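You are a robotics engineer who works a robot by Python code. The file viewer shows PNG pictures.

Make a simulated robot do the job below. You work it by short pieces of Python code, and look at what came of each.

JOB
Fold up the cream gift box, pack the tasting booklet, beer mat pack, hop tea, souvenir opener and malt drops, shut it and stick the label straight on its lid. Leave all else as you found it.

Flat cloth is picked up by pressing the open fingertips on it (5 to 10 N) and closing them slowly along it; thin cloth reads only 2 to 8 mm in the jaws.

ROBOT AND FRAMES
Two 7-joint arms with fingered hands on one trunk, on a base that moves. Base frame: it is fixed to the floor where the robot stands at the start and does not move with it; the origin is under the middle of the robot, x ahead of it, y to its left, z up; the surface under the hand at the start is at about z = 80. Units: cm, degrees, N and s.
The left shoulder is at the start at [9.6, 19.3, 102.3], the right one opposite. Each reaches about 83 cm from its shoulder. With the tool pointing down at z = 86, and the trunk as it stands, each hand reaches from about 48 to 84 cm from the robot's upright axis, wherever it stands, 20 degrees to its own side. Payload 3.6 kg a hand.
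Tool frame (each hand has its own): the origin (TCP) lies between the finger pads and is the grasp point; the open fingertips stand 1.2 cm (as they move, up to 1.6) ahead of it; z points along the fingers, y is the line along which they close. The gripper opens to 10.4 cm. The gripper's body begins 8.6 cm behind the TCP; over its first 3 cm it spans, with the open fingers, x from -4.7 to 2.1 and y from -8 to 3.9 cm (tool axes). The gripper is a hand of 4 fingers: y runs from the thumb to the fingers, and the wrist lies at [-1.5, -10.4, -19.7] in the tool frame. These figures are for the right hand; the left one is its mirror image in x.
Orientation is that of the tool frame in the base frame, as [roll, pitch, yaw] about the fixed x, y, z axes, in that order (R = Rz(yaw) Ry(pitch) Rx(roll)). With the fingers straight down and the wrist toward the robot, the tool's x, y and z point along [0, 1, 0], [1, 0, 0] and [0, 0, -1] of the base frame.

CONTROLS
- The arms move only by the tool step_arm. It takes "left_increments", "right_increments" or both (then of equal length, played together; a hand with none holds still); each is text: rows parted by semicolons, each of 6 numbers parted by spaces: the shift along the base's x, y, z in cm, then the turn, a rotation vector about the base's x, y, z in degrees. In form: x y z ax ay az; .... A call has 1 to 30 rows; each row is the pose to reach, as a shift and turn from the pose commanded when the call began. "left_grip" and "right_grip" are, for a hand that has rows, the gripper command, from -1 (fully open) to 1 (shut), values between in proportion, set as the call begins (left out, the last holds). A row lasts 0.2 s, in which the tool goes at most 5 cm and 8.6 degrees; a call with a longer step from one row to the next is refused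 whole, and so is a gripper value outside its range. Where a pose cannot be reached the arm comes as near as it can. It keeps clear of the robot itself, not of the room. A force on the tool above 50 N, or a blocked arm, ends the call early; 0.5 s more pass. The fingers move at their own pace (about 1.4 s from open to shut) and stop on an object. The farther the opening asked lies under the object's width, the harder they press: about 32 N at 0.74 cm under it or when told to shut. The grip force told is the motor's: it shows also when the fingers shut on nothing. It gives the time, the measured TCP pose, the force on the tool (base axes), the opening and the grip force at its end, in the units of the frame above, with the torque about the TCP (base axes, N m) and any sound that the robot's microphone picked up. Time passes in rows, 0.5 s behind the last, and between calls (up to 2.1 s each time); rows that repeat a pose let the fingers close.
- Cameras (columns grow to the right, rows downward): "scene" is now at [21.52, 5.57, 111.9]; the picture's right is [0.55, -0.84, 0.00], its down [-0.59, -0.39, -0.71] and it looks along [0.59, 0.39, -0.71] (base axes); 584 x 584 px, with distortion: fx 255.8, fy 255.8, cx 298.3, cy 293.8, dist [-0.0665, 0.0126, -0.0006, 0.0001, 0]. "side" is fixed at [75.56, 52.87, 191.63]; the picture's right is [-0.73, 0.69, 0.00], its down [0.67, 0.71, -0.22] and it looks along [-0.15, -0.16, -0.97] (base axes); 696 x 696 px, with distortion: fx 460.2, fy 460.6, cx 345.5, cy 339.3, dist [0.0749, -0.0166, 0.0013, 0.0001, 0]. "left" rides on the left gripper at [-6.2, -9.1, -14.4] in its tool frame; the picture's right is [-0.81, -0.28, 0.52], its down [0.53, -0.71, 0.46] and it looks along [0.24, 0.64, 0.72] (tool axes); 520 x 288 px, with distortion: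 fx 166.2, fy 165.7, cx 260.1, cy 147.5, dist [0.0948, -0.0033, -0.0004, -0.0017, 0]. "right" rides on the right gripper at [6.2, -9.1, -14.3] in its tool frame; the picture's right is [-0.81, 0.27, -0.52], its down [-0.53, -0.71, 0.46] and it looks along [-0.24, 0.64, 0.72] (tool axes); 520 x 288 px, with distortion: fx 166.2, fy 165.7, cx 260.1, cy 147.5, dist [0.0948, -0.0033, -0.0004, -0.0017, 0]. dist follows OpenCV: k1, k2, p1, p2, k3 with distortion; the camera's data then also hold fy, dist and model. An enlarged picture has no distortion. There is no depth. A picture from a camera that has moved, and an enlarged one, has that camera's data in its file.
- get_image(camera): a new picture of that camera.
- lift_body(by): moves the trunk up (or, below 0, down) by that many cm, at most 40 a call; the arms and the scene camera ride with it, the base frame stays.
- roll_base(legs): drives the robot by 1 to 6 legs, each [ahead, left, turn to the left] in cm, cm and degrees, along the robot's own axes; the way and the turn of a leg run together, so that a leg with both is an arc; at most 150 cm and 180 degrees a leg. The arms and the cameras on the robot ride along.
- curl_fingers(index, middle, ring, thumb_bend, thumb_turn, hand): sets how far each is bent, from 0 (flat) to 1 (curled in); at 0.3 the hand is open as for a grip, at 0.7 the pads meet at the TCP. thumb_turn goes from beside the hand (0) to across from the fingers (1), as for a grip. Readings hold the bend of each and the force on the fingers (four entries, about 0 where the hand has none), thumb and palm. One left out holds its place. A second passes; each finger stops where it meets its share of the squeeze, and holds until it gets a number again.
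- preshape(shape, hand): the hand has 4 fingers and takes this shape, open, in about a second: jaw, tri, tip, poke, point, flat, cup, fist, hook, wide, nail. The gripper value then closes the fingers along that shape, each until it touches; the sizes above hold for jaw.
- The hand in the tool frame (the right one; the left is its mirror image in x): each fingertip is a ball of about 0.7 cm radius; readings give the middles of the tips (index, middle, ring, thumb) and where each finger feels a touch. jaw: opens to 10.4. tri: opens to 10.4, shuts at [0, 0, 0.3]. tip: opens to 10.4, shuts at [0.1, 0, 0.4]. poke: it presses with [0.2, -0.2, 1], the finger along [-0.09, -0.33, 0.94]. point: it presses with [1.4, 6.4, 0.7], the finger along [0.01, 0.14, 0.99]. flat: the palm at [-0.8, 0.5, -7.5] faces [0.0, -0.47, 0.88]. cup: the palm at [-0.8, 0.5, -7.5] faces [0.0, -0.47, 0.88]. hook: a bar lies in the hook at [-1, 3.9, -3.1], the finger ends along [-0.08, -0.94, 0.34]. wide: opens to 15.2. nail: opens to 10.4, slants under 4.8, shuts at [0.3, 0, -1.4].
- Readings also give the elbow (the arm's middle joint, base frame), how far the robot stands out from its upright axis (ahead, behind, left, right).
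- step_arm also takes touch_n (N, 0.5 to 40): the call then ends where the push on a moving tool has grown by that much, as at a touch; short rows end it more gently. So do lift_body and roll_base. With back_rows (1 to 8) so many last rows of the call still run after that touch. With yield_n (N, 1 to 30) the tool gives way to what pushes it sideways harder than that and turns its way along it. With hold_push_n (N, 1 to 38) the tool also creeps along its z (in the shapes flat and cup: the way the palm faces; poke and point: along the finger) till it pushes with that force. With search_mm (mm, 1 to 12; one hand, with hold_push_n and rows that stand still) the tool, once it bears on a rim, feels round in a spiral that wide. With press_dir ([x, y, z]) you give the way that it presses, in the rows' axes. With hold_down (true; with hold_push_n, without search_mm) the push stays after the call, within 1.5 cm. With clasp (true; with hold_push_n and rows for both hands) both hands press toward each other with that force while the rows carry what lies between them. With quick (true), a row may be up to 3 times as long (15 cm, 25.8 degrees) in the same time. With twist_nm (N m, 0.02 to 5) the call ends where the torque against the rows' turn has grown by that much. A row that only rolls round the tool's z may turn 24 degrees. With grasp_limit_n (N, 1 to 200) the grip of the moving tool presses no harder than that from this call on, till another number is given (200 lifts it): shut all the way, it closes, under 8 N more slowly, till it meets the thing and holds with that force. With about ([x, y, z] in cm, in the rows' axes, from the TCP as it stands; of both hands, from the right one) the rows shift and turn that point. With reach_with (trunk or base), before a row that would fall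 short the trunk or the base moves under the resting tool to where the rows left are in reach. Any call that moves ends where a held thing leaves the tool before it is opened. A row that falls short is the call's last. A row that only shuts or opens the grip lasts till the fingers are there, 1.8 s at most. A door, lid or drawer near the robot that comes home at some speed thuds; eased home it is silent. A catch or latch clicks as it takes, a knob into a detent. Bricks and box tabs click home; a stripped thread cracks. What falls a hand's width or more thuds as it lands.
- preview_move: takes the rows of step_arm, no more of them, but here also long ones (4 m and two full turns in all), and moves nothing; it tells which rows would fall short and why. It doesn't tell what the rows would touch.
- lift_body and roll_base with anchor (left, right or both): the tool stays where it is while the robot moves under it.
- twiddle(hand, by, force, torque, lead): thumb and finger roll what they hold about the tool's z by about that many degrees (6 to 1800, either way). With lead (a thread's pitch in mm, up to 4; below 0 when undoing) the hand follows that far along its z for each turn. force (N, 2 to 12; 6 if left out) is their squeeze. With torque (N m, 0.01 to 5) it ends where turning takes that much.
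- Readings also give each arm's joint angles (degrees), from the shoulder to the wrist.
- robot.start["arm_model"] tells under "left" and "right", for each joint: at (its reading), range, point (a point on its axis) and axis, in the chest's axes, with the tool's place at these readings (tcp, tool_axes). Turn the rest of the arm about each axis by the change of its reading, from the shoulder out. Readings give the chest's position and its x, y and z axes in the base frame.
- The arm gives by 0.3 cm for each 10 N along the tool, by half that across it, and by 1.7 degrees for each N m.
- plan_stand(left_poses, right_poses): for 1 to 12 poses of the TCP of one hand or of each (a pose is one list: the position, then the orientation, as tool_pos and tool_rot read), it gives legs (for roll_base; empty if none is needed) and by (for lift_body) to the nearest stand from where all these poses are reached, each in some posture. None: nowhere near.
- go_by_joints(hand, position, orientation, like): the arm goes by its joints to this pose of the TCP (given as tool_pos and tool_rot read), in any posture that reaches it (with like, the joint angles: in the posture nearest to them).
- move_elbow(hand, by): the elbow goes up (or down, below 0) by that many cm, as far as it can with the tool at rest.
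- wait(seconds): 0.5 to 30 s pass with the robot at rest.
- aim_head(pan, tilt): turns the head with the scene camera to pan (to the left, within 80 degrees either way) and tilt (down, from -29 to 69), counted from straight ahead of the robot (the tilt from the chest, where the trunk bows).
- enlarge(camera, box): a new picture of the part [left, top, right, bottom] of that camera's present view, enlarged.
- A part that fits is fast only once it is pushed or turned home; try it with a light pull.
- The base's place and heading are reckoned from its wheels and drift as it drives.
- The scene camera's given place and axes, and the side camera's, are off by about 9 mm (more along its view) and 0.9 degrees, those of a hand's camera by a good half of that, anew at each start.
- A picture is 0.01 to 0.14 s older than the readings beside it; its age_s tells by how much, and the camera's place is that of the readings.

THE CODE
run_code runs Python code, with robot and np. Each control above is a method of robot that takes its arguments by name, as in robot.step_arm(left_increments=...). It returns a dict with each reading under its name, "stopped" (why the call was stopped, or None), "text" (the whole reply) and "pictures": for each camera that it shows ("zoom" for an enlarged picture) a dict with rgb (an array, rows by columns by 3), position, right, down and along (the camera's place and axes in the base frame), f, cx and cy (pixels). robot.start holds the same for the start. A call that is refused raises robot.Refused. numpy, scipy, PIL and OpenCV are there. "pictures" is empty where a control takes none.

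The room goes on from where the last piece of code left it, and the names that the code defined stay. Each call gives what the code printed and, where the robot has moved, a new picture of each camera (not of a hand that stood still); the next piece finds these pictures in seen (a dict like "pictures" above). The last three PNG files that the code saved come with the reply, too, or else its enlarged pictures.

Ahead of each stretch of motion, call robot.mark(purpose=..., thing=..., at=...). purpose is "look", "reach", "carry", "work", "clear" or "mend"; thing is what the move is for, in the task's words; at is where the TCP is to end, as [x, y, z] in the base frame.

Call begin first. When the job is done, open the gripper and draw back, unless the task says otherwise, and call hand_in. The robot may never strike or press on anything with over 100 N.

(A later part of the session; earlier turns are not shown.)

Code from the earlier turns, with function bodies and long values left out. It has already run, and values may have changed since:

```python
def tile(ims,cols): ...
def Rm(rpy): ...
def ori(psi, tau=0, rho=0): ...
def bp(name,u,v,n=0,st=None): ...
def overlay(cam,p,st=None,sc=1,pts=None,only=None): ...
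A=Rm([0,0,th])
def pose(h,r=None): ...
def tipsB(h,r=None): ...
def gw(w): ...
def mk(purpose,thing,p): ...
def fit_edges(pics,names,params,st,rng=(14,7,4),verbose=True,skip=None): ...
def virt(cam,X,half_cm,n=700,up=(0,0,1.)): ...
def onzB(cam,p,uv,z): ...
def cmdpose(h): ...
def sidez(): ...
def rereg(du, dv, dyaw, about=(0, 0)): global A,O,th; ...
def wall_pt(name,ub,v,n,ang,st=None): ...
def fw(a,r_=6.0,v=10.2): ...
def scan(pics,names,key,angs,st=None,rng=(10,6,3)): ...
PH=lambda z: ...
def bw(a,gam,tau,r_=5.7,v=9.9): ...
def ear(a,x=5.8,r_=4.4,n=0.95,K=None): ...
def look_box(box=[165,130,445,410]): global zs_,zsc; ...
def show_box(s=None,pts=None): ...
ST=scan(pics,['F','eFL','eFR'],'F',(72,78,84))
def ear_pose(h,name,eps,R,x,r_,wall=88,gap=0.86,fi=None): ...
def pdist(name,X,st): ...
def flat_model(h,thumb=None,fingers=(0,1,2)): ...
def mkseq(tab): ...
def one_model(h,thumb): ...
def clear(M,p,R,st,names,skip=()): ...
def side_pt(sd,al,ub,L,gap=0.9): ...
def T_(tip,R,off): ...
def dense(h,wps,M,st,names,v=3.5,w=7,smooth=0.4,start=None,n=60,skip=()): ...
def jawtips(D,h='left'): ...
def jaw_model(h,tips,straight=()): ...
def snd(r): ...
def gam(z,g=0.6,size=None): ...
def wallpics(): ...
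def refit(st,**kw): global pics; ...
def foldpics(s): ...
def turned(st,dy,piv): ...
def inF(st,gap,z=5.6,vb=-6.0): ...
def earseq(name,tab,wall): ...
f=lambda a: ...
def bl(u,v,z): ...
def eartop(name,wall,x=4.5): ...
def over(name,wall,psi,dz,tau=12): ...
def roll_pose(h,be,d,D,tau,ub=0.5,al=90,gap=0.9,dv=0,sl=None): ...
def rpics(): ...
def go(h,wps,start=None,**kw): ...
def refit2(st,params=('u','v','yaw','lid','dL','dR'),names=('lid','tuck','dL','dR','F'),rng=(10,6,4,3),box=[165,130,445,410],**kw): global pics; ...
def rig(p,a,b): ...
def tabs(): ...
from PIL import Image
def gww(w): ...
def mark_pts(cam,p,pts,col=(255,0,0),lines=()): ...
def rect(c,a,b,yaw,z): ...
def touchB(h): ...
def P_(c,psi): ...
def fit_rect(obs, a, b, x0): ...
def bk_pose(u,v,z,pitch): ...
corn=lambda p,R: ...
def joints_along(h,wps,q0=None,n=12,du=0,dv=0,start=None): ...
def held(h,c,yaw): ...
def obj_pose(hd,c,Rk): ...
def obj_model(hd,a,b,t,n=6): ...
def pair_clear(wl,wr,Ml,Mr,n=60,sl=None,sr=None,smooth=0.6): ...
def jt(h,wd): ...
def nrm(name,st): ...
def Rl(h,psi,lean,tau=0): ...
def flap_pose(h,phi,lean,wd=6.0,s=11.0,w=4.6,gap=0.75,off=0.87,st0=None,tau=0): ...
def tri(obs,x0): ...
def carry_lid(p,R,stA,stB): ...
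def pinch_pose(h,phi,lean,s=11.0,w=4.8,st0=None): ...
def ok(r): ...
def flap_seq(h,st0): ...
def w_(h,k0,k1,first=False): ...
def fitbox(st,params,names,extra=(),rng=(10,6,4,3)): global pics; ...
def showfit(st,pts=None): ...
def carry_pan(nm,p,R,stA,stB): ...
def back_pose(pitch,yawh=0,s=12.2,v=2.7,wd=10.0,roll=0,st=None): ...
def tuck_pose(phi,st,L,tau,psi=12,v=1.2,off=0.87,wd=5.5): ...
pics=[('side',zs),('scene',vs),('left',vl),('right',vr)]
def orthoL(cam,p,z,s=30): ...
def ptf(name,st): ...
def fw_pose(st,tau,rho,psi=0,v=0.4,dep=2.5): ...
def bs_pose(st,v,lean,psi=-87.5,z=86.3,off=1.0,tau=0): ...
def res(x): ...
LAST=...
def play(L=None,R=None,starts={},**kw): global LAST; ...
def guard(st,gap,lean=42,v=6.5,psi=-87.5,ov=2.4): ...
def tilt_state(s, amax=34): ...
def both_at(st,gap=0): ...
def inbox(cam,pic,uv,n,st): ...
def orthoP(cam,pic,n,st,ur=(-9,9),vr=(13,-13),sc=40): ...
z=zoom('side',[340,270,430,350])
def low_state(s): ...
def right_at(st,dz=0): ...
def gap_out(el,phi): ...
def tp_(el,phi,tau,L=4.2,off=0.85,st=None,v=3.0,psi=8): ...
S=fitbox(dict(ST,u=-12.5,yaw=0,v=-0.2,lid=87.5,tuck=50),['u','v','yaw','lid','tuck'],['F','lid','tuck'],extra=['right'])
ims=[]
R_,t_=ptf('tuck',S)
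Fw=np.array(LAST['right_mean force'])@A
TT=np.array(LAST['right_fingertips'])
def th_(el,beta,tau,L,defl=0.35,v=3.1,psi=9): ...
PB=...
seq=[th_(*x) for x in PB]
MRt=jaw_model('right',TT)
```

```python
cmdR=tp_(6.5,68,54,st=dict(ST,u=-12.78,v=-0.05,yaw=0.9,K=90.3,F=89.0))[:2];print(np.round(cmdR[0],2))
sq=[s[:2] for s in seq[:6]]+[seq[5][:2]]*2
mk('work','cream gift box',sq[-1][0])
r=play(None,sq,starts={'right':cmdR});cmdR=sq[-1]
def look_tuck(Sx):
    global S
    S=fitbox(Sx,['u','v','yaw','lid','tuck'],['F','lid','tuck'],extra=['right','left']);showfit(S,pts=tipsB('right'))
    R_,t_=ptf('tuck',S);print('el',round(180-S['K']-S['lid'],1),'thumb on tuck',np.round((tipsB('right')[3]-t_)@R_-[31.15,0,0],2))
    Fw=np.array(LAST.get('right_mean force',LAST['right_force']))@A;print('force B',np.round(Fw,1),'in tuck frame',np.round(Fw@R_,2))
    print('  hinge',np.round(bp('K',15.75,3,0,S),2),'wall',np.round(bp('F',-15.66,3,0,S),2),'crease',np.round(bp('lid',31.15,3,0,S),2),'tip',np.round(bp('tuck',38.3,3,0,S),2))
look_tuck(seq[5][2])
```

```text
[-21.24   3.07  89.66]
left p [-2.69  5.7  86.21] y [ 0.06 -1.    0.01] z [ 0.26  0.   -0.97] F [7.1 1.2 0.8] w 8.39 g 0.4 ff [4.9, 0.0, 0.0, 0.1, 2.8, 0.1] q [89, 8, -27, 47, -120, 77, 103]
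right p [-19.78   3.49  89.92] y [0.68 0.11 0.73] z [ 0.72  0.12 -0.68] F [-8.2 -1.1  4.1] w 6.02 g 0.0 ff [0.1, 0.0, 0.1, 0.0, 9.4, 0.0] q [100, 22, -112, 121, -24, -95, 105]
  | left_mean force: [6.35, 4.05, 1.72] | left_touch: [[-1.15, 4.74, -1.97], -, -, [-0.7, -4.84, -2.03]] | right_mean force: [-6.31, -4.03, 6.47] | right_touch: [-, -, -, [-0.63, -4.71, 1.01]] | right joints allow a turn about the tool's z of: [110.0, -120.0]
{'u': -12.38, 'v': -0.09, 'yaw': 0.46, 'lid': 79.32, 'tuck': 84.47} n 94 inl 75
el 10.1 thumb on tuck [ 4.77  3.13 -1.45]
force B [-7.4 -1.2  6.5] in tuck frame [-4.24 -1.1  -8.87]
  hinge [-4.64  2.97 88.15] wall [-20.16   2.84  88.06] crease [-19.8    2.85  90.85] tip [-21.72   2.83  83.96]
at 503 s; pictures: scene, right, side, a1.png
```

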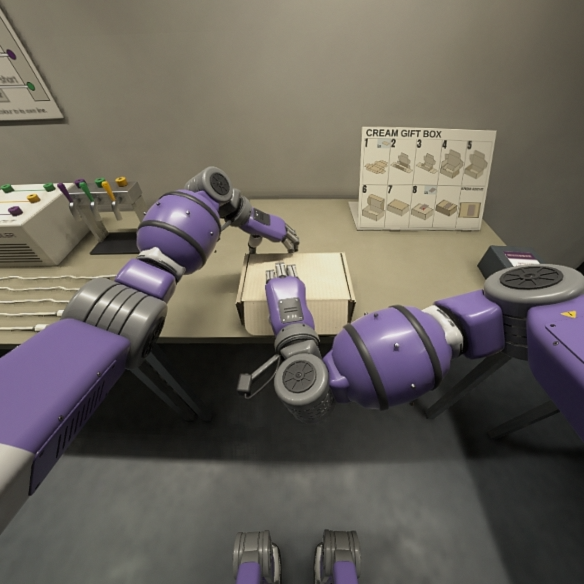

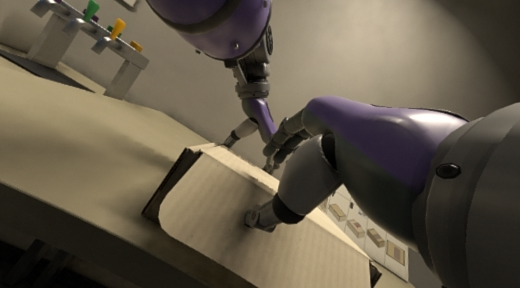

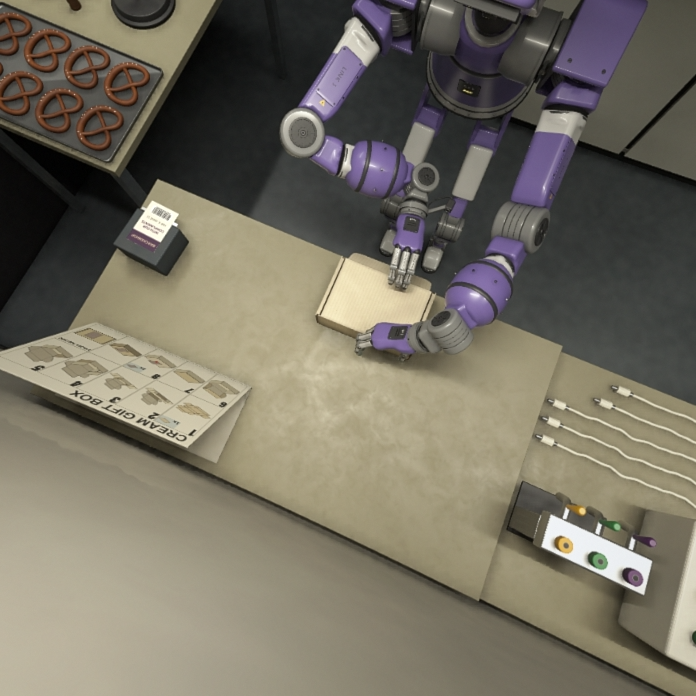

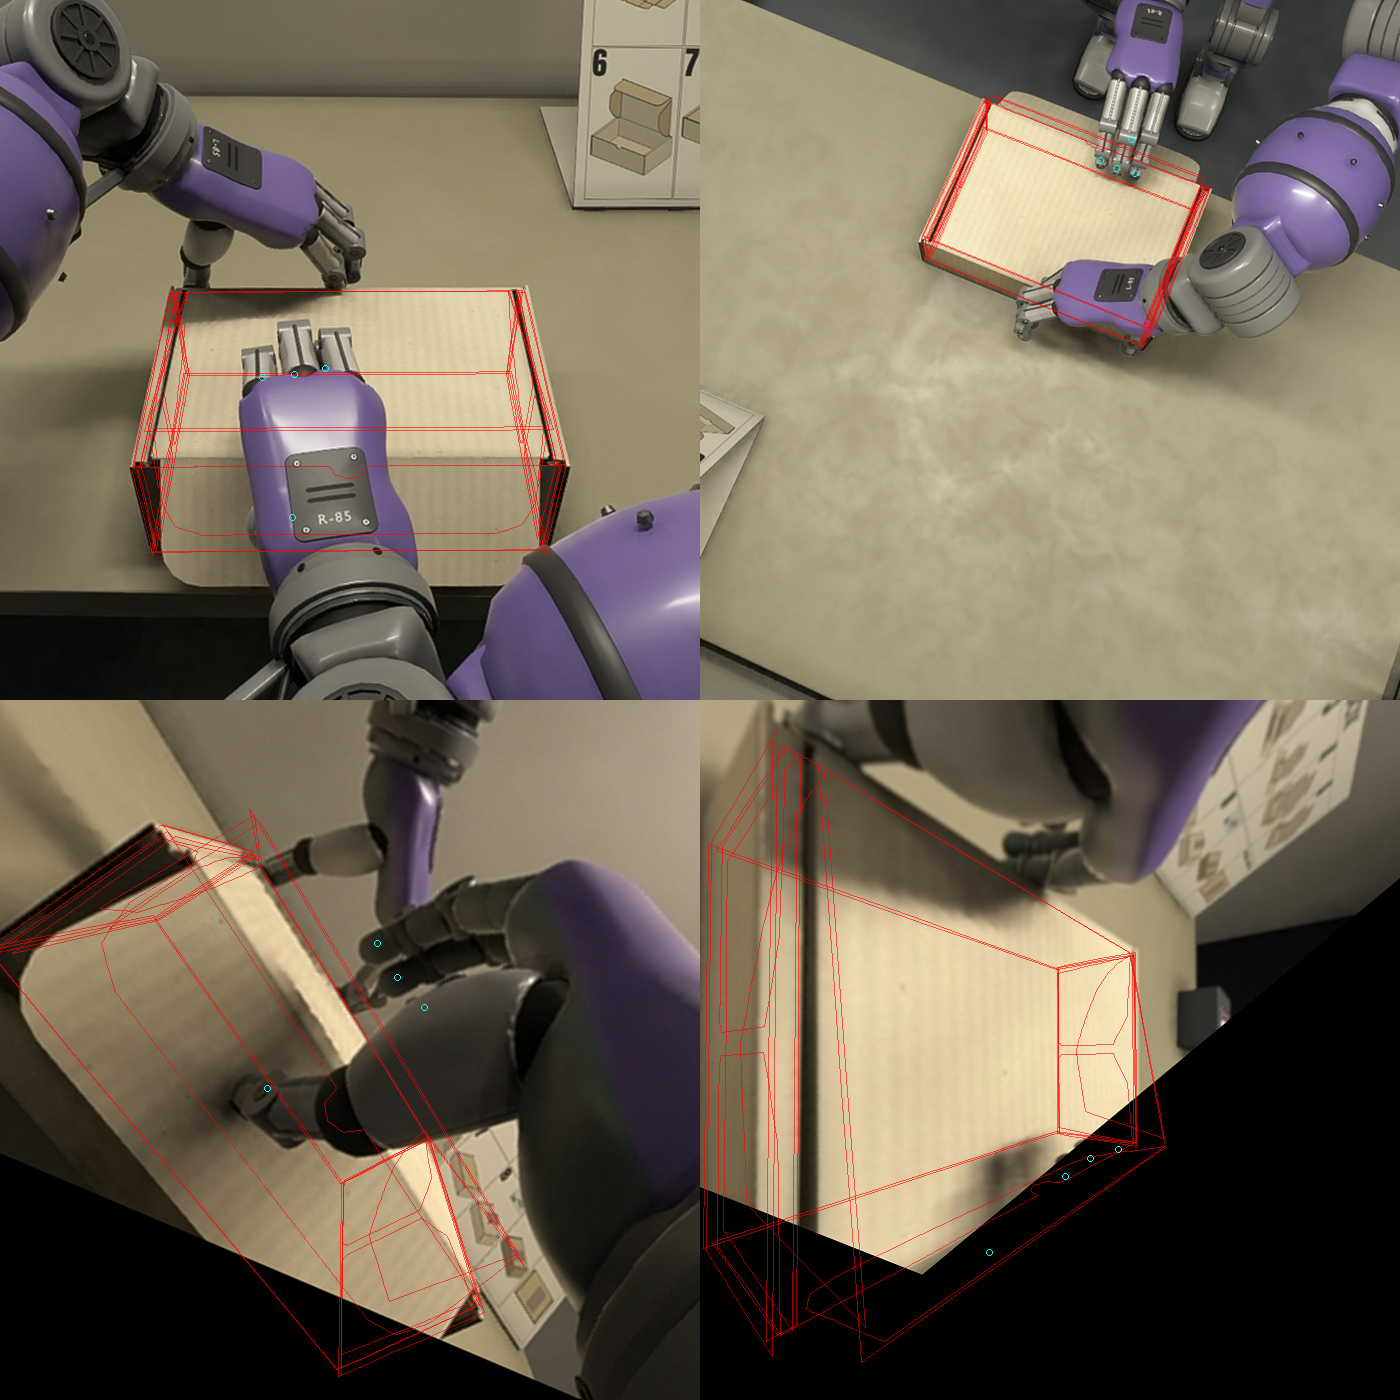

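```python
look_tuck(dict(ST,u=-12.35,lid=87.4,tuck=51));print(LAST['right_fingertips'],LAST['right_bend'],LAST['left_fingertips'],LAST['left_bend'])
ims=[virt('right',tipsB('right')[3],3.0,n=500)['rgb'],virt('right',tipsB('left')[3]+[0,0,2],5,n=500)['rgb'],virt('scene',tipsB('left')[0]+[0,0,2],4,n=500)['rgb'],virt('left',tipsB('left')[3]+[0,0,1],3,n=500)['rgb']]
tile([((i/255.)**0.6*255).astype(np.uint8) for i in ims],2).save('a2.png')
```

```text
{'u': -12.38, 'v': -0.12, 'yaw': 0.31, 'lid': 87.45, 'tuck': 52.39} n 120 inl 112
el 2.0 thumb on tuck [ 3.13  3.13 -0.6 ]
force B [-7.4 -1.2  6.5] in tuck frame [-0.27 -1.12 -9.83]
  hinge [-4.63  2.92 88.15] wall [-20.15   2.84  88.06] crease [-20.02   2.84  88.67] tip [-24.57   2.81  83.16]
[[0.65, 3.51, 0.45], [-1.09, 3.47, 0.37], [-2.81, 3.61, -0.06], [-0.1, -4.27, 0.24]] [0.49, 0.49, 0.49, 0.46, 0.99] [[-0.41, 4.54, 0.44], [1.16, 4.88, 0.37], [2.8, 5.02, 0.0], [0.13, -4.63, 0.34]] [0.4, 0.38, 0.37, 0.38, 1.0]
at 503 s; pictures: a1.png, a2.png
```

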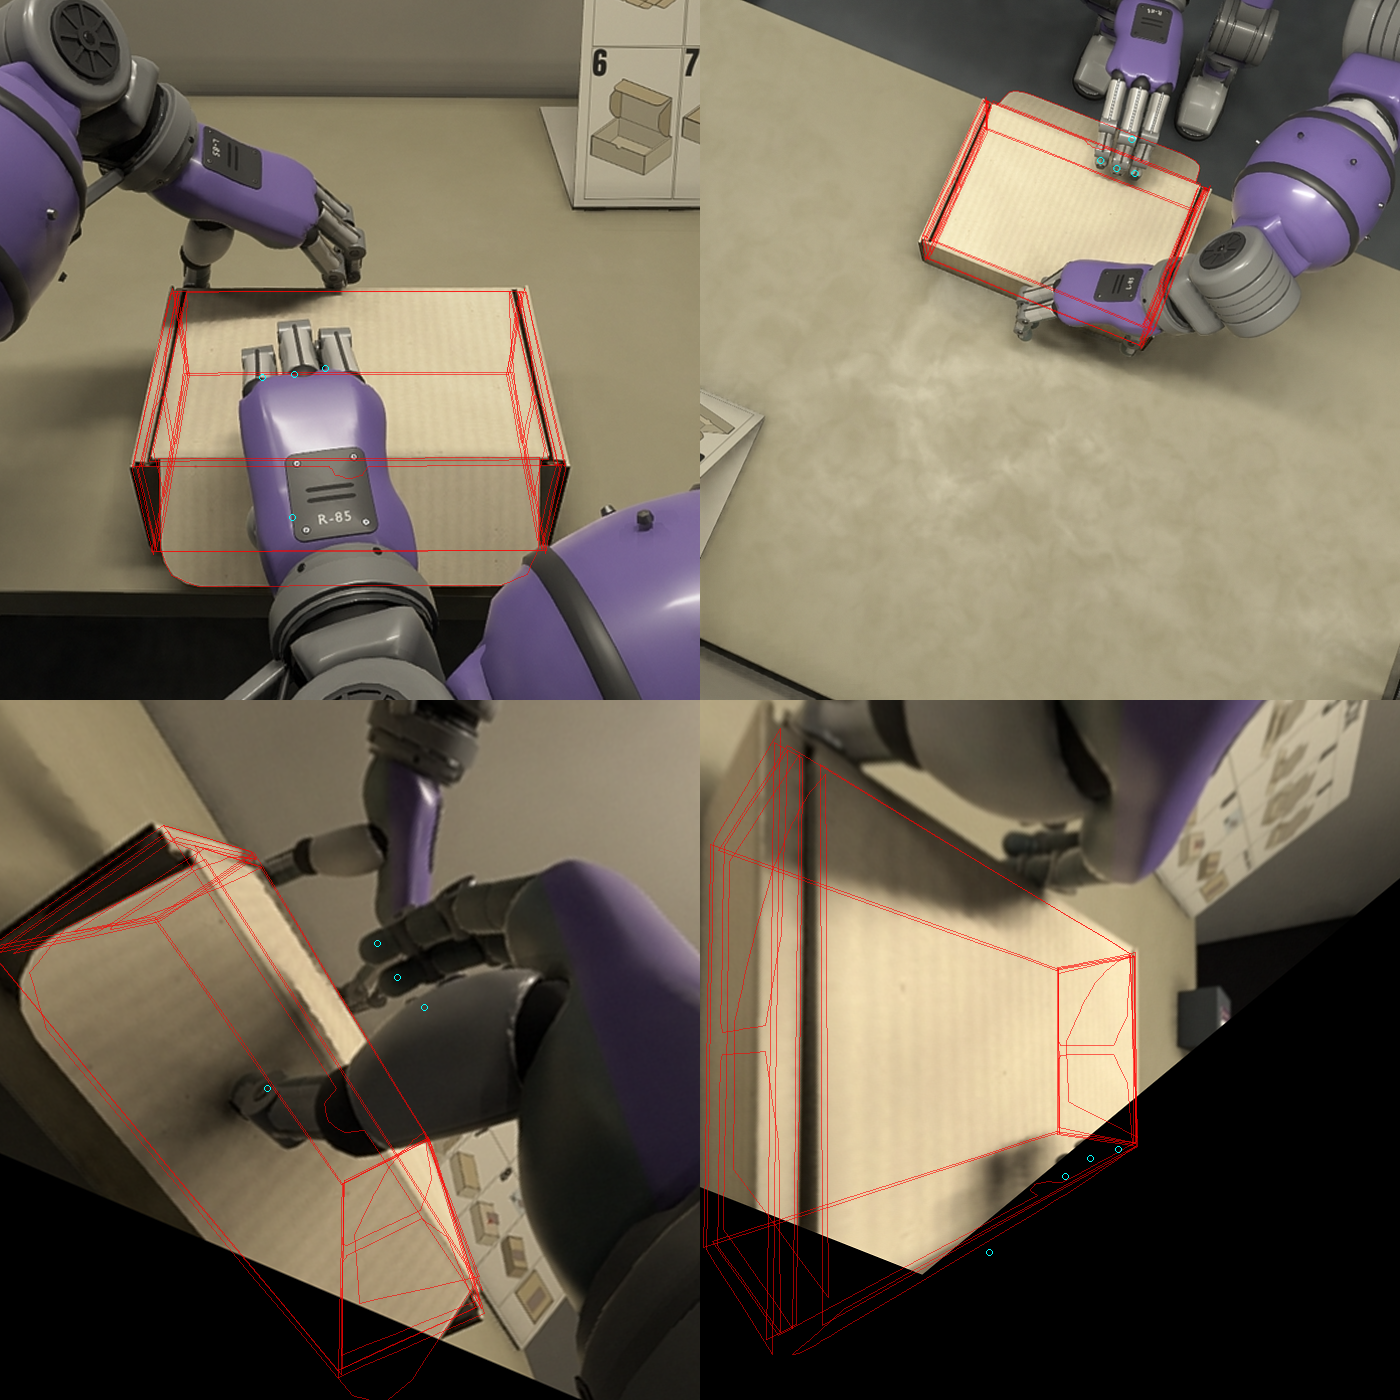

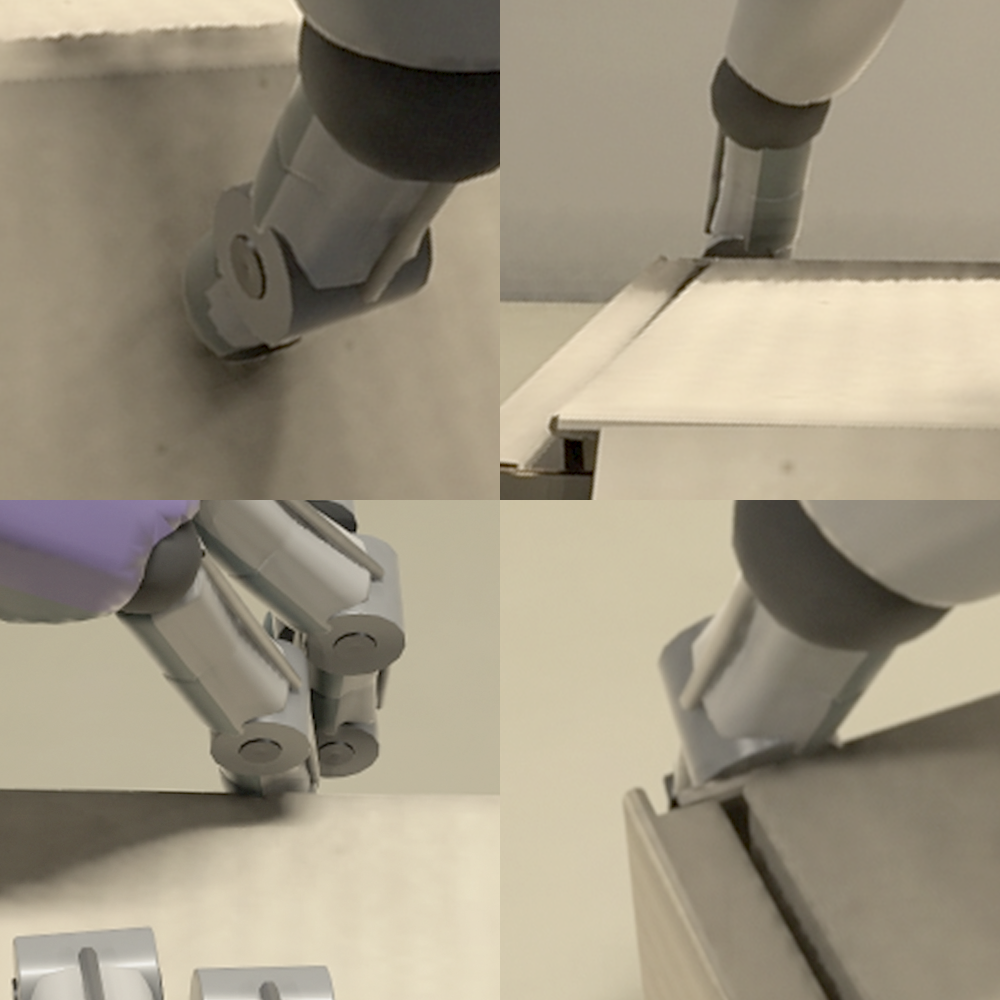

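```python
ST.update(u=-12.38,v=-0.12,yaw=0.3,lid=87.4,tuck=52.4)
TT=jt('right',9.6);TT[3]=[0,-5.6,0.22];MRt=jaw_model('right',TT)
def th_(el,beta,tau,L,defl=0.45,v=3.1,psi=6,yflex=0.0):
    s=dict(ST,lid=180-ST['K']-el,tuck=beta+el);R=Rm([0,0,ST['yaw']])@ori(psi,tau)
    nrm=ptf('tuck',s)[0][:,2]
    eff=max(0.70,float((R@np.array([-0.5,-0.58,0.66]))@nrm))
    return bp('tuck',31.15+L,v,-(0.15+eff-defl),s)-R@(TT[3]-[0,yflex,0]),R,s
print('cmd now',np.round(cmdR[0],2))
PB=[(2,50,47.5,4.5,0.55,3.1,8.5),(2,50,47.5,4.8,0.5,3.1,8),(2,51,47,5.0,0.45,3.1,7),(2,55,45,5.0),(2.5,60,44,4.9),(3.5,65,45,4.85),(5,70,49,4.8),(7,74,52,4.8),(9,76,54,4.8),(9,76,54,4.8),(9,76,54,4.8)]
seq=[th_(*x) for x in PB]
for x,(p,R,s) in list(zip(PB,seq))[:-2]: print(x,np.round(p,2),clear(MRt,p,R,s,['tuck','lid','F','table'],skip=[('tuck','thumb')]))
sq=[s[:2] for s in seq]
pv=play(None,sq,starts={'right':cmdR},preview=True)
if 'every row is in reach' in pv['text']:
    mk('work','cream gift box',sq[-1][0])
    r=play(None,sq,starts={'right':cmdR},right_grip=gw(9.7),grasp_limit_n=40);cmdR=sq[-1]
    print(r['right_fingertips'],r['right_bend'])
    look_tuck(dict(ST,lid=83,tuck=76))
```

```text
cmd now [-19.37   3.27  89.57]
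(2, 50, 47.5, 4.5, 0.55, 3.1, 8.5) [-19.56   3.48  89.71] {'tuck': '5.5 c0', 'lid': '3.4 thumb', 'F': '1.9 thumb', 'table': '4.5 thumb'}
(2, 50, 47.5, 4.8, 0.5, 3.1, 8) [-19.79   3.45  89.51] {'tuck': '5.2 c0', 'lid': '3.7 thumb', 'F': '2.1 thumb', 'table': '4.3 thumb'}
(2, 51, 47, 5.0, 0.45, 3.1, 7) [-19.85   3.39  89.3 ] {'tuck': '5.0 c0', 'lid': '3.7 t0', 'F': '2.2 thumb', 'table': '4.1 thumb'}
(2, 55, 45, 5.0) [-19.43   3.34  88.94] {'tuck': '5.0 c0', 'lid': '3.2 t0', 'F': '2.0 thumb', 'table': '3.9 thumb'}
(2.5, 60, 44, 4.9) [-18.96   3.35  88.83] {'tuck': '4.9 c0', 'lid': '2.9 t0', 'F': '1.6 thumb', 'table': '3.8 thumb'}
(3.5, 65, 45, 4.85) [-18.63   3.34  88.98] {'tuck': '4.7 c0', 'lid': '3.0 t0', 'F': '1.2 thumb', 'table': '3.9 thumb'}
(5, 70, 49, 4.8) [-18.5    3.31  89.49] {'tuck': '4.7 c0', 'lid': '3.1 thumb', 'F': '0.8 thumb', 'table': '4.2 thumb'}
(7, 74, 52, 4.8) [-18.37   3.29  90.07] {'tuck': '4.6 c0', 'lid': '3.0 thumb', 'F': '0.4 thumb', 'table': '4.6 thumb'}
(9, 76, 54, 4.8) [-18.29   3.27  90.66] {'tuck': '4.6 c0', 'lid': '3.0 thumb', 'F': '0.2 thumb', 'table': '5.0 thumb'}
every row is in reach
right fingertips at the last pose, as now bent (base frame): [[41.6, 38.0, 93.3], [42.5, 36.5, 93.3], [43.1, 34.9, 93.5], [37.9, 35.1, 87.0]]
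left p [-2.64  5.7  86.22] y [ 0.06 -1.    0.02] z [ 0.26  0.   -0.96] F [9.2 0.  1. ] w 8.47 g 0.5 ff [5.8, 0.0, 0.0, 0.0, 2.7, 0.0] q [89, 7, -27, 47, -120, 77, 103]
right p [-18.67   3.49  90.58] y [0.6  0.07 0.8 ] z [ 0.79  0.1  -0.6 ] F [-9.9  1.3  0.1] w 9.33 g 0.0 ff [0.1, 0.0, 0.0, 0.1, 8.3, 0.0] q [98, 20, -113, 117, -30, -98, 107]
  | left_mean force: [7.72, 3.39, 1.33] | left_touch: [[-1.19, 4.65, -1.96], -, -, [-0.69, -4.78, -2.0]] | right_mean force: [-8.94, -3.78, -0.34] | right_touch: [-, -, -, [-0.3, -5.97, 0.72]] | right joints allow a turn about the tool's z of: [120.0, -120.0]
[[0.66, 5.48, 0.41], [-1.13, 5.61, 0.42], [-2.73, 5.62, 0.1], [0.0, -5.84, 0.18]] [0.33, 0.33, 0.33, 0.36, 0.97]
{'u': -12.33, 'v': -0.22, 'yaw': 0.47, 'lid': 84.46, 'tuck': 76.56} n 94 inl 73
el 4.9 thumb on tuck [ 4.13  3.41 -0.84]
force B [-9.7  0.1 -0.3] in tuck frame [ 3.38  0.2  -9.1 ]
  hinge [-4.59  2.85 88.15] wall [-20.11   2.72  88.06] crease [-19.93   2.72  89.48] tip [-22.19   2.7   82.69]
at 506 s; pictures: scene, right, side, a1.png
```

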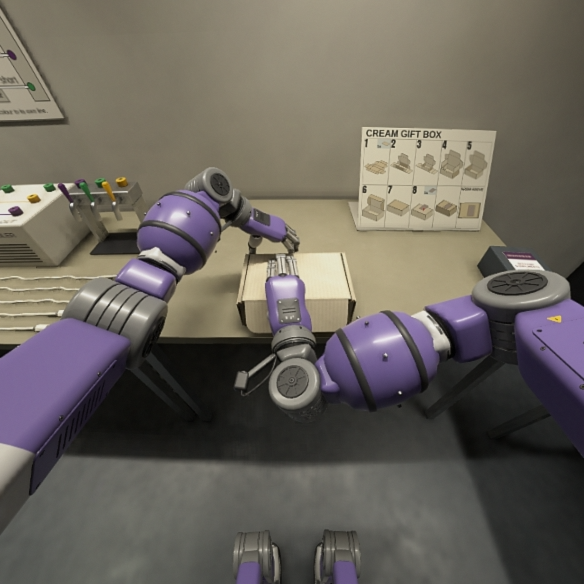

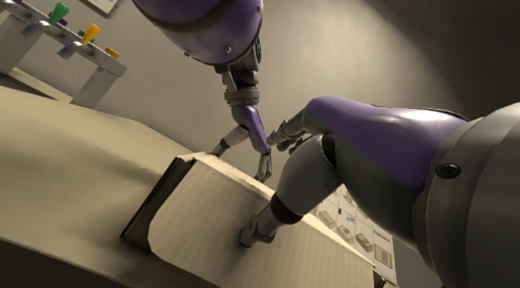

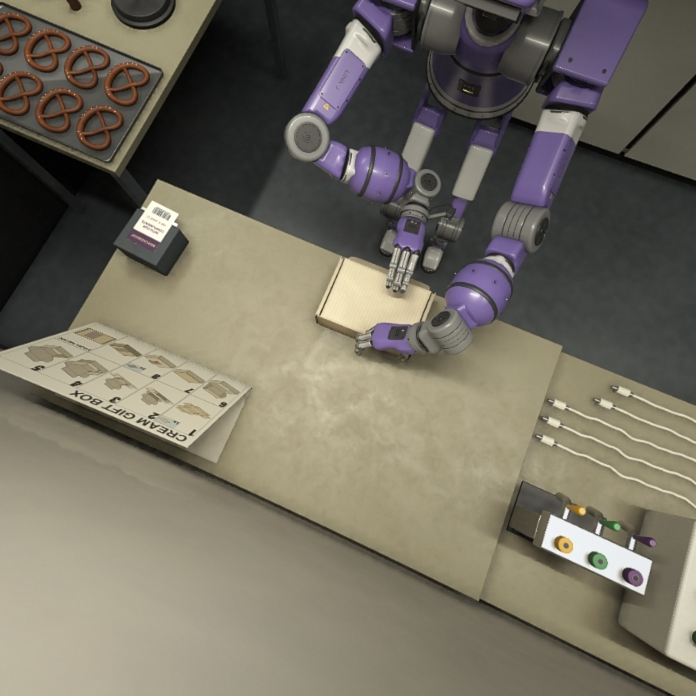

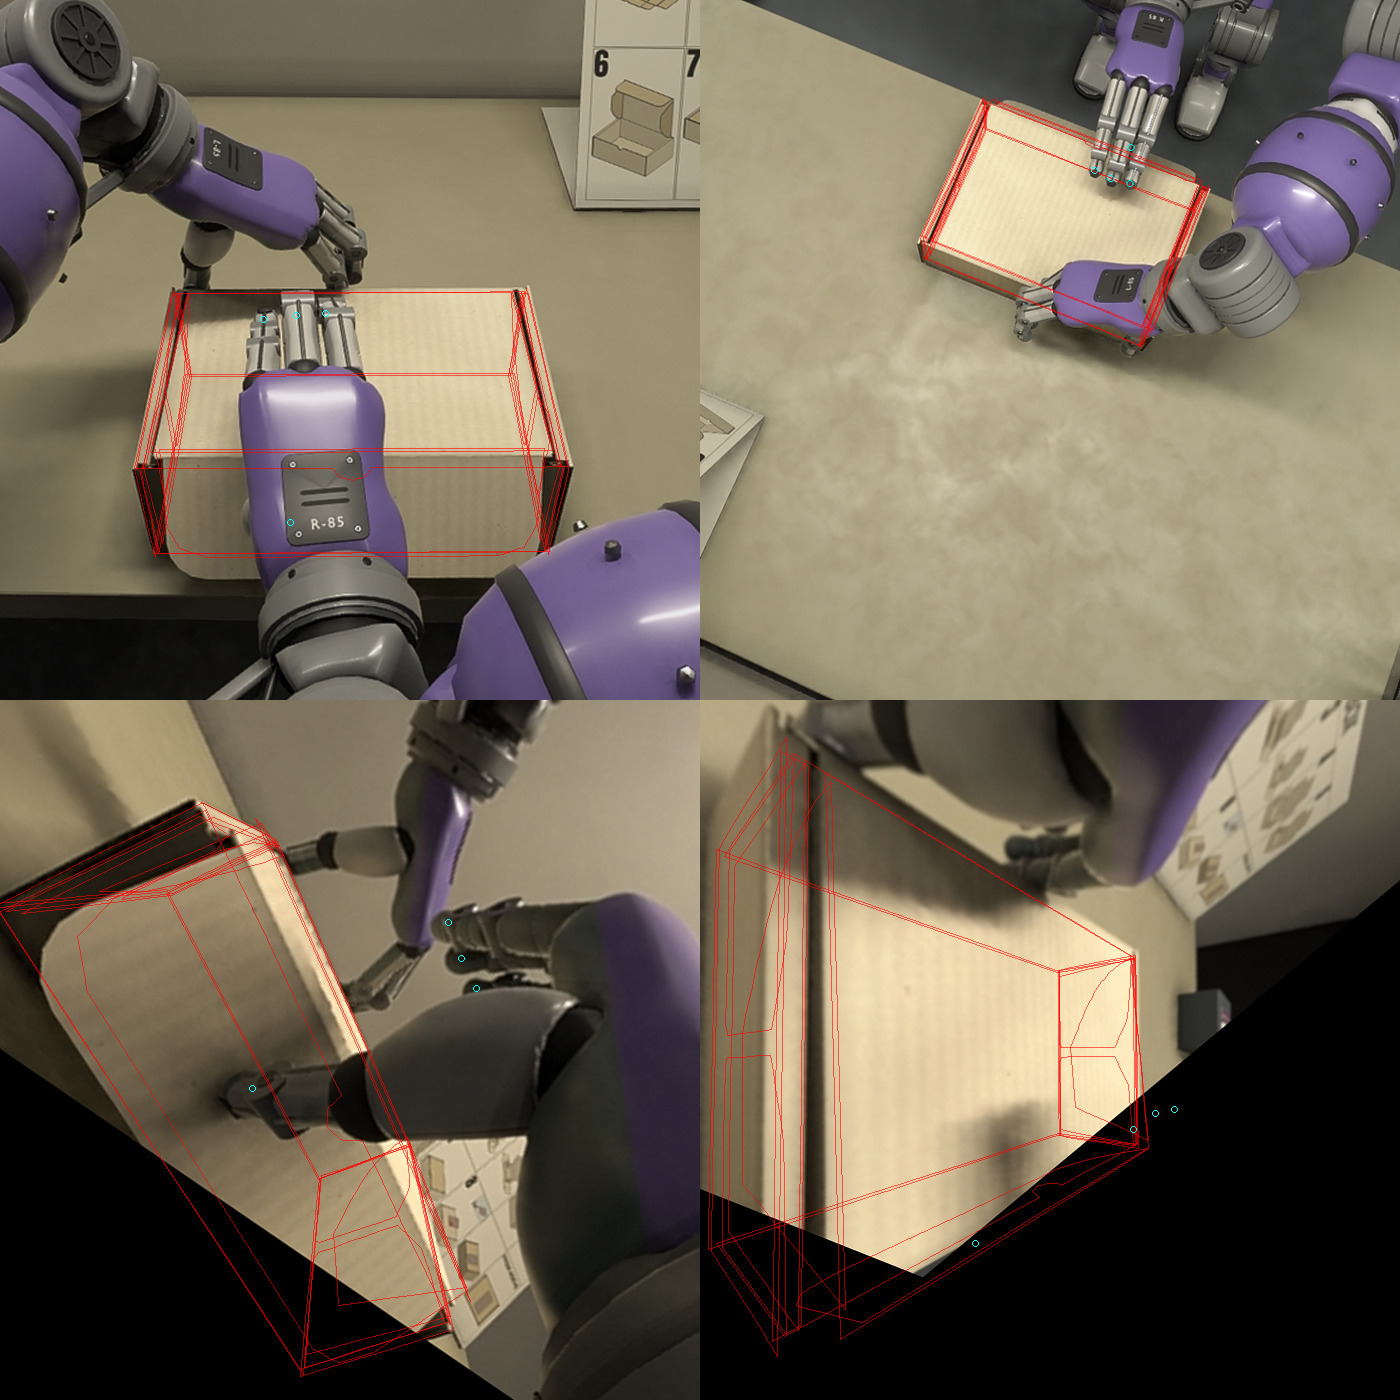

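```python
import io,contextlib,re
def multi(base,guesses,extra=('right','left'),names=('F','lid','tuck'),prm=('u','v','yaw','lid','tuck')):
    global pics,S
    pics=[('scene',virt('scene',bl(0,0,90),21)),('side',sidez())]+[(h,virt(h,bl(0,0,88),19,up=(1.,0,0))) for h in extra]
    best=None
    for el,be in guesses:
        f=io.StringIO()
        with contextlib.redirect_stdout(f): s=fit_edges(pics,list(names),list(prm),dict(base,lid=180-base['K']-el,tuck=be+el),rng=(10,6,4,3))
        inl=int(re.findall(r'inl (\d+)',f.getvalue())[-1])
        if best is None or inl>best[0]: best=(inl,s,f.getvalue())
    S=best[1];print(best[2].strip());showfit(S,pts=tipsB('right'))
    R_,t_=ptf('tuck',S);el=180-S['K']-S['lid'];print('el',round(el,1),'beta',round(S['tuck']-el,1),'thumb on tuck',np.round((tipsB('right')[3]-t_)@R_-[31.15,0,0],2))
    Fw=np.array(LAST.get('right_mean force',LAST['right_force']))@A;print('force B',np.round(Fw,1),'in tuck frame',np.round(Fw@R_,2))
    print('  hinge',np.round(bp('K',15.75,3,0,S),2),'wall',np.round(bp('F',-15.66,3,0,S),2),'crease',np.round(bp('lid',31.15,3,0,S),2),'tip',np.round(bp('tuck',38.3,3,0,S),2))
multi(ST,[(e,b_) for e in (2,4) for b_ in (56,61,66)])
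ims=[]
for cam,X,hh in (('side',bp('F',-15.66,11.3,0,S),3),('right',bp('F',-15.0,11.3,0,S),3),('scene',bp('F',-15.66,11.3,0,S),3),('scene',bp('F',-15.66,-11.3,0,S),3),('side',bp('K',15.75,-11.3,0,S),3),('right',tipsB('right')[3],3.0)):
    pc=virt(cam,X,hh,n=500,up=(1.,0,0) if cam=='side' else (0,0,1.));arr=(pc['rgb']/255.)**0.7*255;ims.append(arr.astype(np.uint8))
tile(ims,3).save('a2.png')
```

```text
{'u': -12.32, 'v': -0.22, 'yaw': 0.53, 'lid': 86.9, 'tuck': 62.21} n 119 inl 106
el 2.5 beta 59.7 thumb on tuck [ 3.63  3.42 -0.27]
force B [-9.7  0.1 -0.3] in tuck frame [ 5.19  0.21 -8.21]
  hinge [-4.59  2.86 88.15] wall [-20.11   2.71  88.06] crease [-19.97   2.71  88.82] tip [-23.58   2.68  82.65]
at 506 s; pictures: a1.png, a2.png
```

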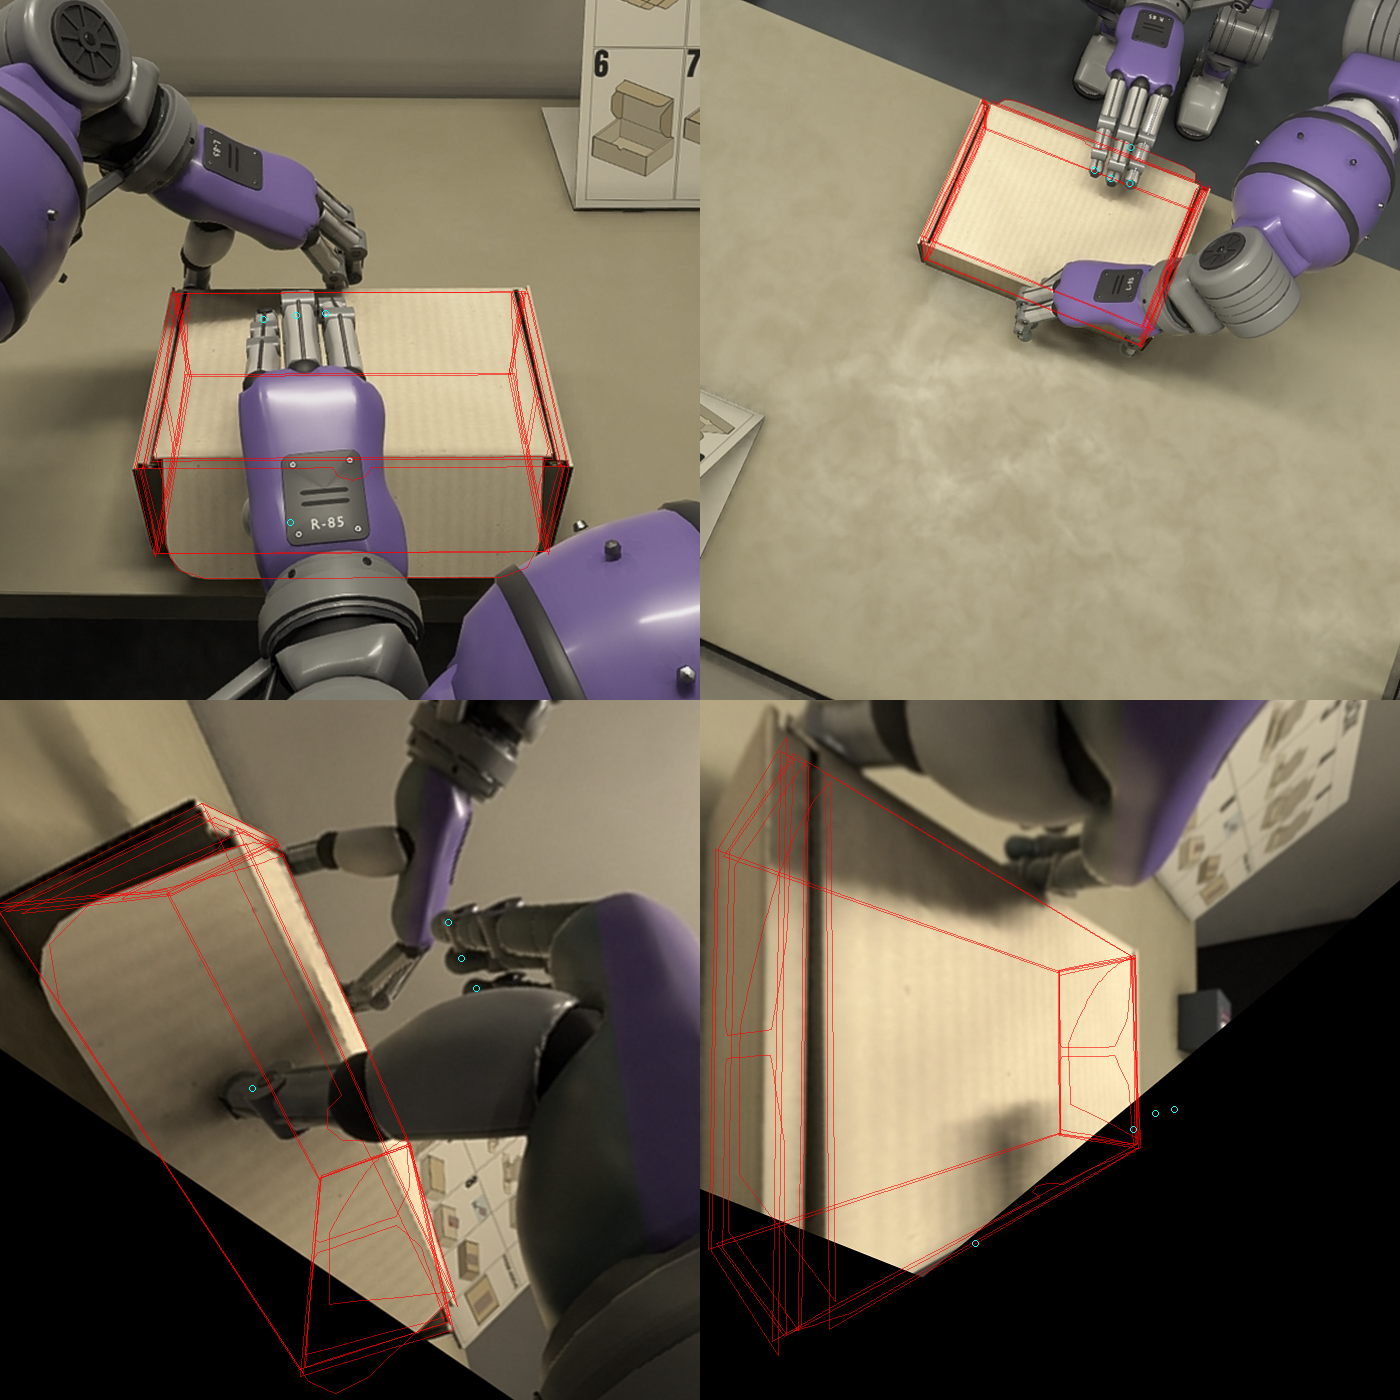

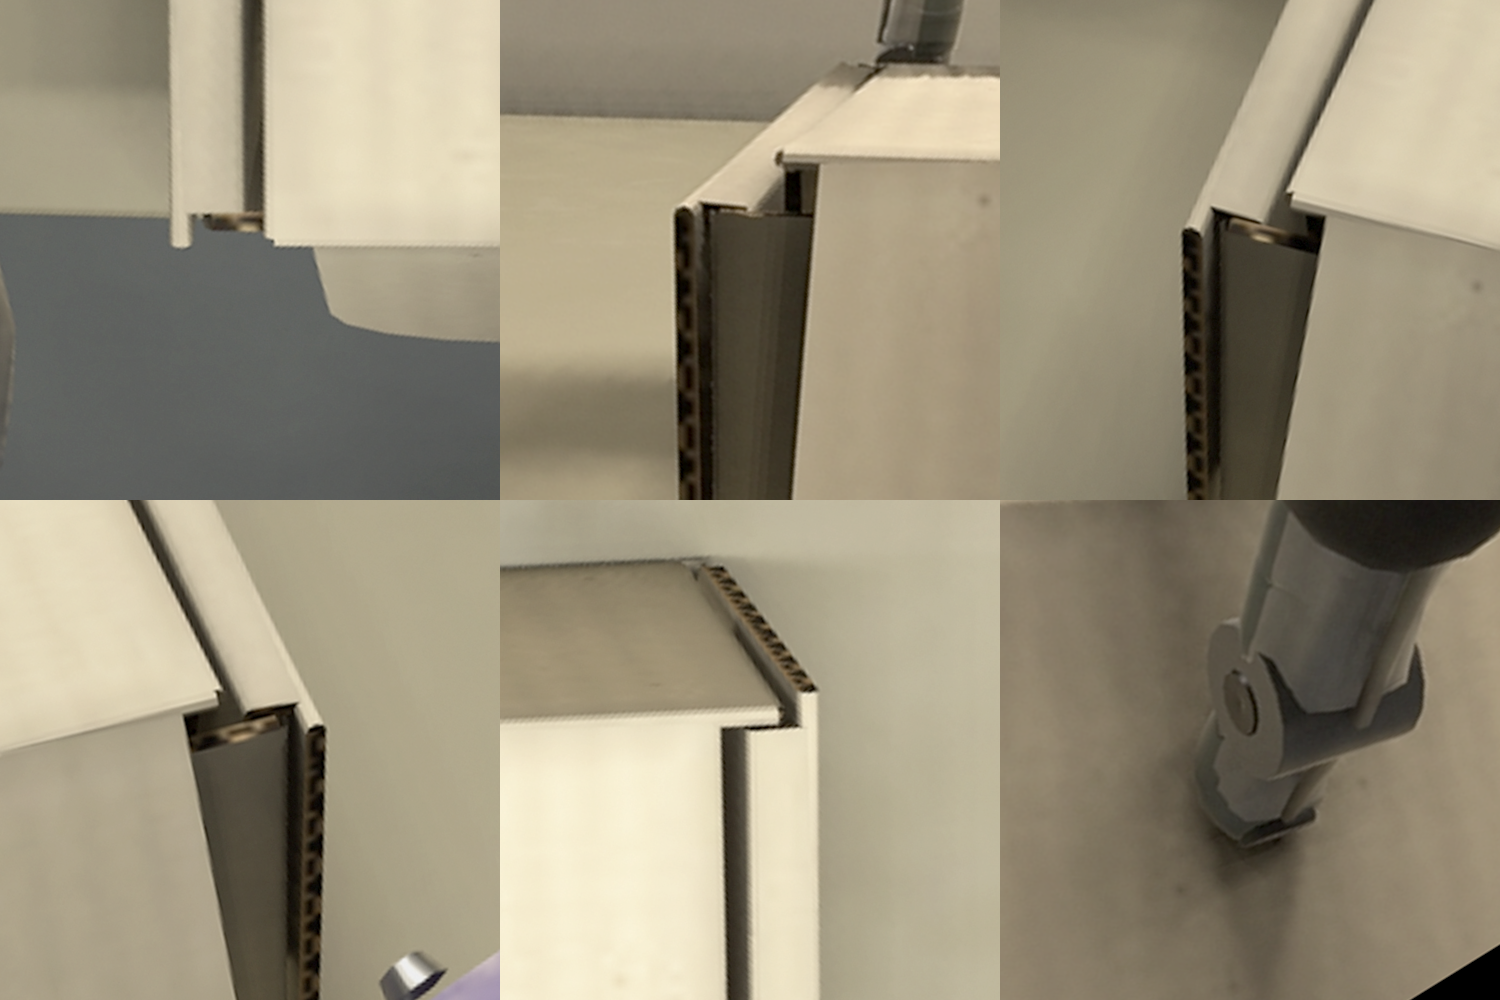

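```python
DU=0.37
ST.update(u=-12.32+DU,v=-0.22,yaw=0.5,lid=86.9,tuck=62.2)
def th_(el,beta,tau,L,off=0.40,v=3.2,psi=5,yflex=0.15):
    s=dict(ST,lid=180-ST['K']-el,tuck=beta+el);R=Rm([0,0,ST['yaw']])@ori(psi,tau)
    return bp('tuck',31.15+L,v,-off,s)-R@(TT[3]-[0,yflex,0]),R,s
print('cmd now',np.round(cmdR[0],2),np.round(th_(2.5,60,54,3.85,0.3,yflex=0.24)[0],2))
PB=[(2.5,60,53,4.5),(2.5,60,51,5.2),(2.5,61.5,48,5.55),(3,66,46,5.45),(4,71,47,5.3),(6,75,49,5.2),(9,77.5,51,5.1),(12,78,52,5.0),(14,78,52,5.0),(14,78,52,5.0),(14,78,52,5.0)]
seq=[th_(*x) for x in PB]
for x,(p,R,s) in list(zip(PB,seq))[:-2]: print(x,np.round(p,2),clear(MRt,p,R,s,['tuck','lid','table'],skip=[('tuck','thumb')]))
sq=[s[:2] for s in seq]
pv=play(None,sq,starts={'right':cmdR},preview=True)
if 'every row is in reach' in pv['text']:
    mk('work','cream gift box',sq[-1][0])
    r=play(None,sq,starts={'right':cmdR});cmdR=sq[-1]
    print(r['right_fingertips'],r['right_bend'])
    multi(dict(ST,u=ST['u']-DU),[(e,b_) for e in (4,8,12) for b_ in (68,75)])
```

```text
cmd now [-18.29   3.27  90.66] [-18.54   3.21  90.49]
(2.5, 60, 53, 4.5) [-18.92   3.21  89.85] {'tuck': '5.7 c0', 'lid': '3.3 thumb', 'table': '4.3 thumb'}
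(2.5, 60, 51, 5.2) [-19.11   3.22  89.13] {'tuck': '4.9 c0', 'lid': '3.7 t0', 'table': '3.7 thumb'}
(2.5, 61.5, 48, 5.55) [-18.93   3.24  88.56] {'tuck': '4.5 c0', 'lid': '2.9 t0', 'table': '3.3 thumb'}
(3, 66, 46, 5.45) [-18.35   3.26  88.43] {'tuck': '4.3 c0', 'lid': '2.6 t0', 'table': '3.3 thumb'}
(4, 71, 47, 5.3) [-17.93   3.26  88.7 ] {'tuck': '4.2 c0', 'lid': '2.8 t0', 'table': '3.5 thumb'}
(6, 75, 49, 5.2) [-17.67   3.24  89.32] {'tuck': '4.2 c0', 'lid': '3.0 thumb', 'table': '4.0 thumb'}
(9, 77.5, 51, 5.1) [-17.48   3.23  90.27] {'tuck': '4.3 c0', 'lid': '2.9 thumb', 'table': '4.8 thumb'}
(12, 78, 52, 5.0) [-17.35   3.23  91.21] {'tuck': '4.4 c0', 'lid': '2.9 thumb', 'table': '5.7 thumb'}
(14, 78, 52, 5.0) [-17.23   3.23  91.73] {'tuck': '4.4 c0', 'lid': '2.9 thumb', 'table': '6.2 thumb'}
every row is in reach
right fingertips at the last pose, as now bent (base frame): [[43.7, 39.0, 95.8], [44.7, 37.5, 95.9], [45.3, 35.9, 96.1], [37.8, 34.9, 87.1]]
left p [-2.51  5.69 86.24] y [ 0.06 -1.    0.02] z [ 0.26  0.   -0.97] F [ 9.  -0.   1.3] w 8.5 g 0.2 ff [6.2, 0.1, 0.1, 0.1, 2.8, 0.0] q [89, 7, -27, 47, -120, 77, 103]
right p [-17.61   3.61  91.71] y [0.62 0.06 0.78] z [ 0.77  0.09 -0.63] F [-8.5  0.9 -0.5] w 9.5 g 0.2 ff [0.0, 0.0, 0.0, 0.0, 7.5, 0.1] q [100, 21, -111, 117, -26, -96, 106]
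  | left_mean force: [8.41, 4.17, 1.51] | left_touch: [[-1.07, 4.73, -2.01], -, -, [-0.67, -4.87, -2.01]] | right_mean force: [-8.22, -3.3, -0.2] | right_touch: [-, -, -, [0.11, -6.01, 0.58]] | right joints allow a turn about the tool's z of: [90.0, -120.0]
[[0.66, 5.48, 0.41], [-1.13, 5.61, 0.42], [-2.73, 5.62, 0.1], [0.15, -6.1, 0.07]] [0.33, 0.33, 0.33, 0.35, 0.96]
{'u': -12.39, 'v': -0.09, 'yaw': 0.47, 'lid': 87.97, 'tuck': 70.56} n 113 inl 99
el 1.4 beta 69.1 thumb on tuck [ 1.99  3.54 -0.68]
force B [-8.9  0.3 -0.2] in tuck frame [ 3.34  0.34 -8.2 ]
  hinge [-4.64  2.98 88.15] wall [-20.16   2.85  88.06] crease [-20.04   2.85  88.53] tip [-22.59   2.83  81.85]
at 509 s; pictures: scene, right, side, a1.png
```

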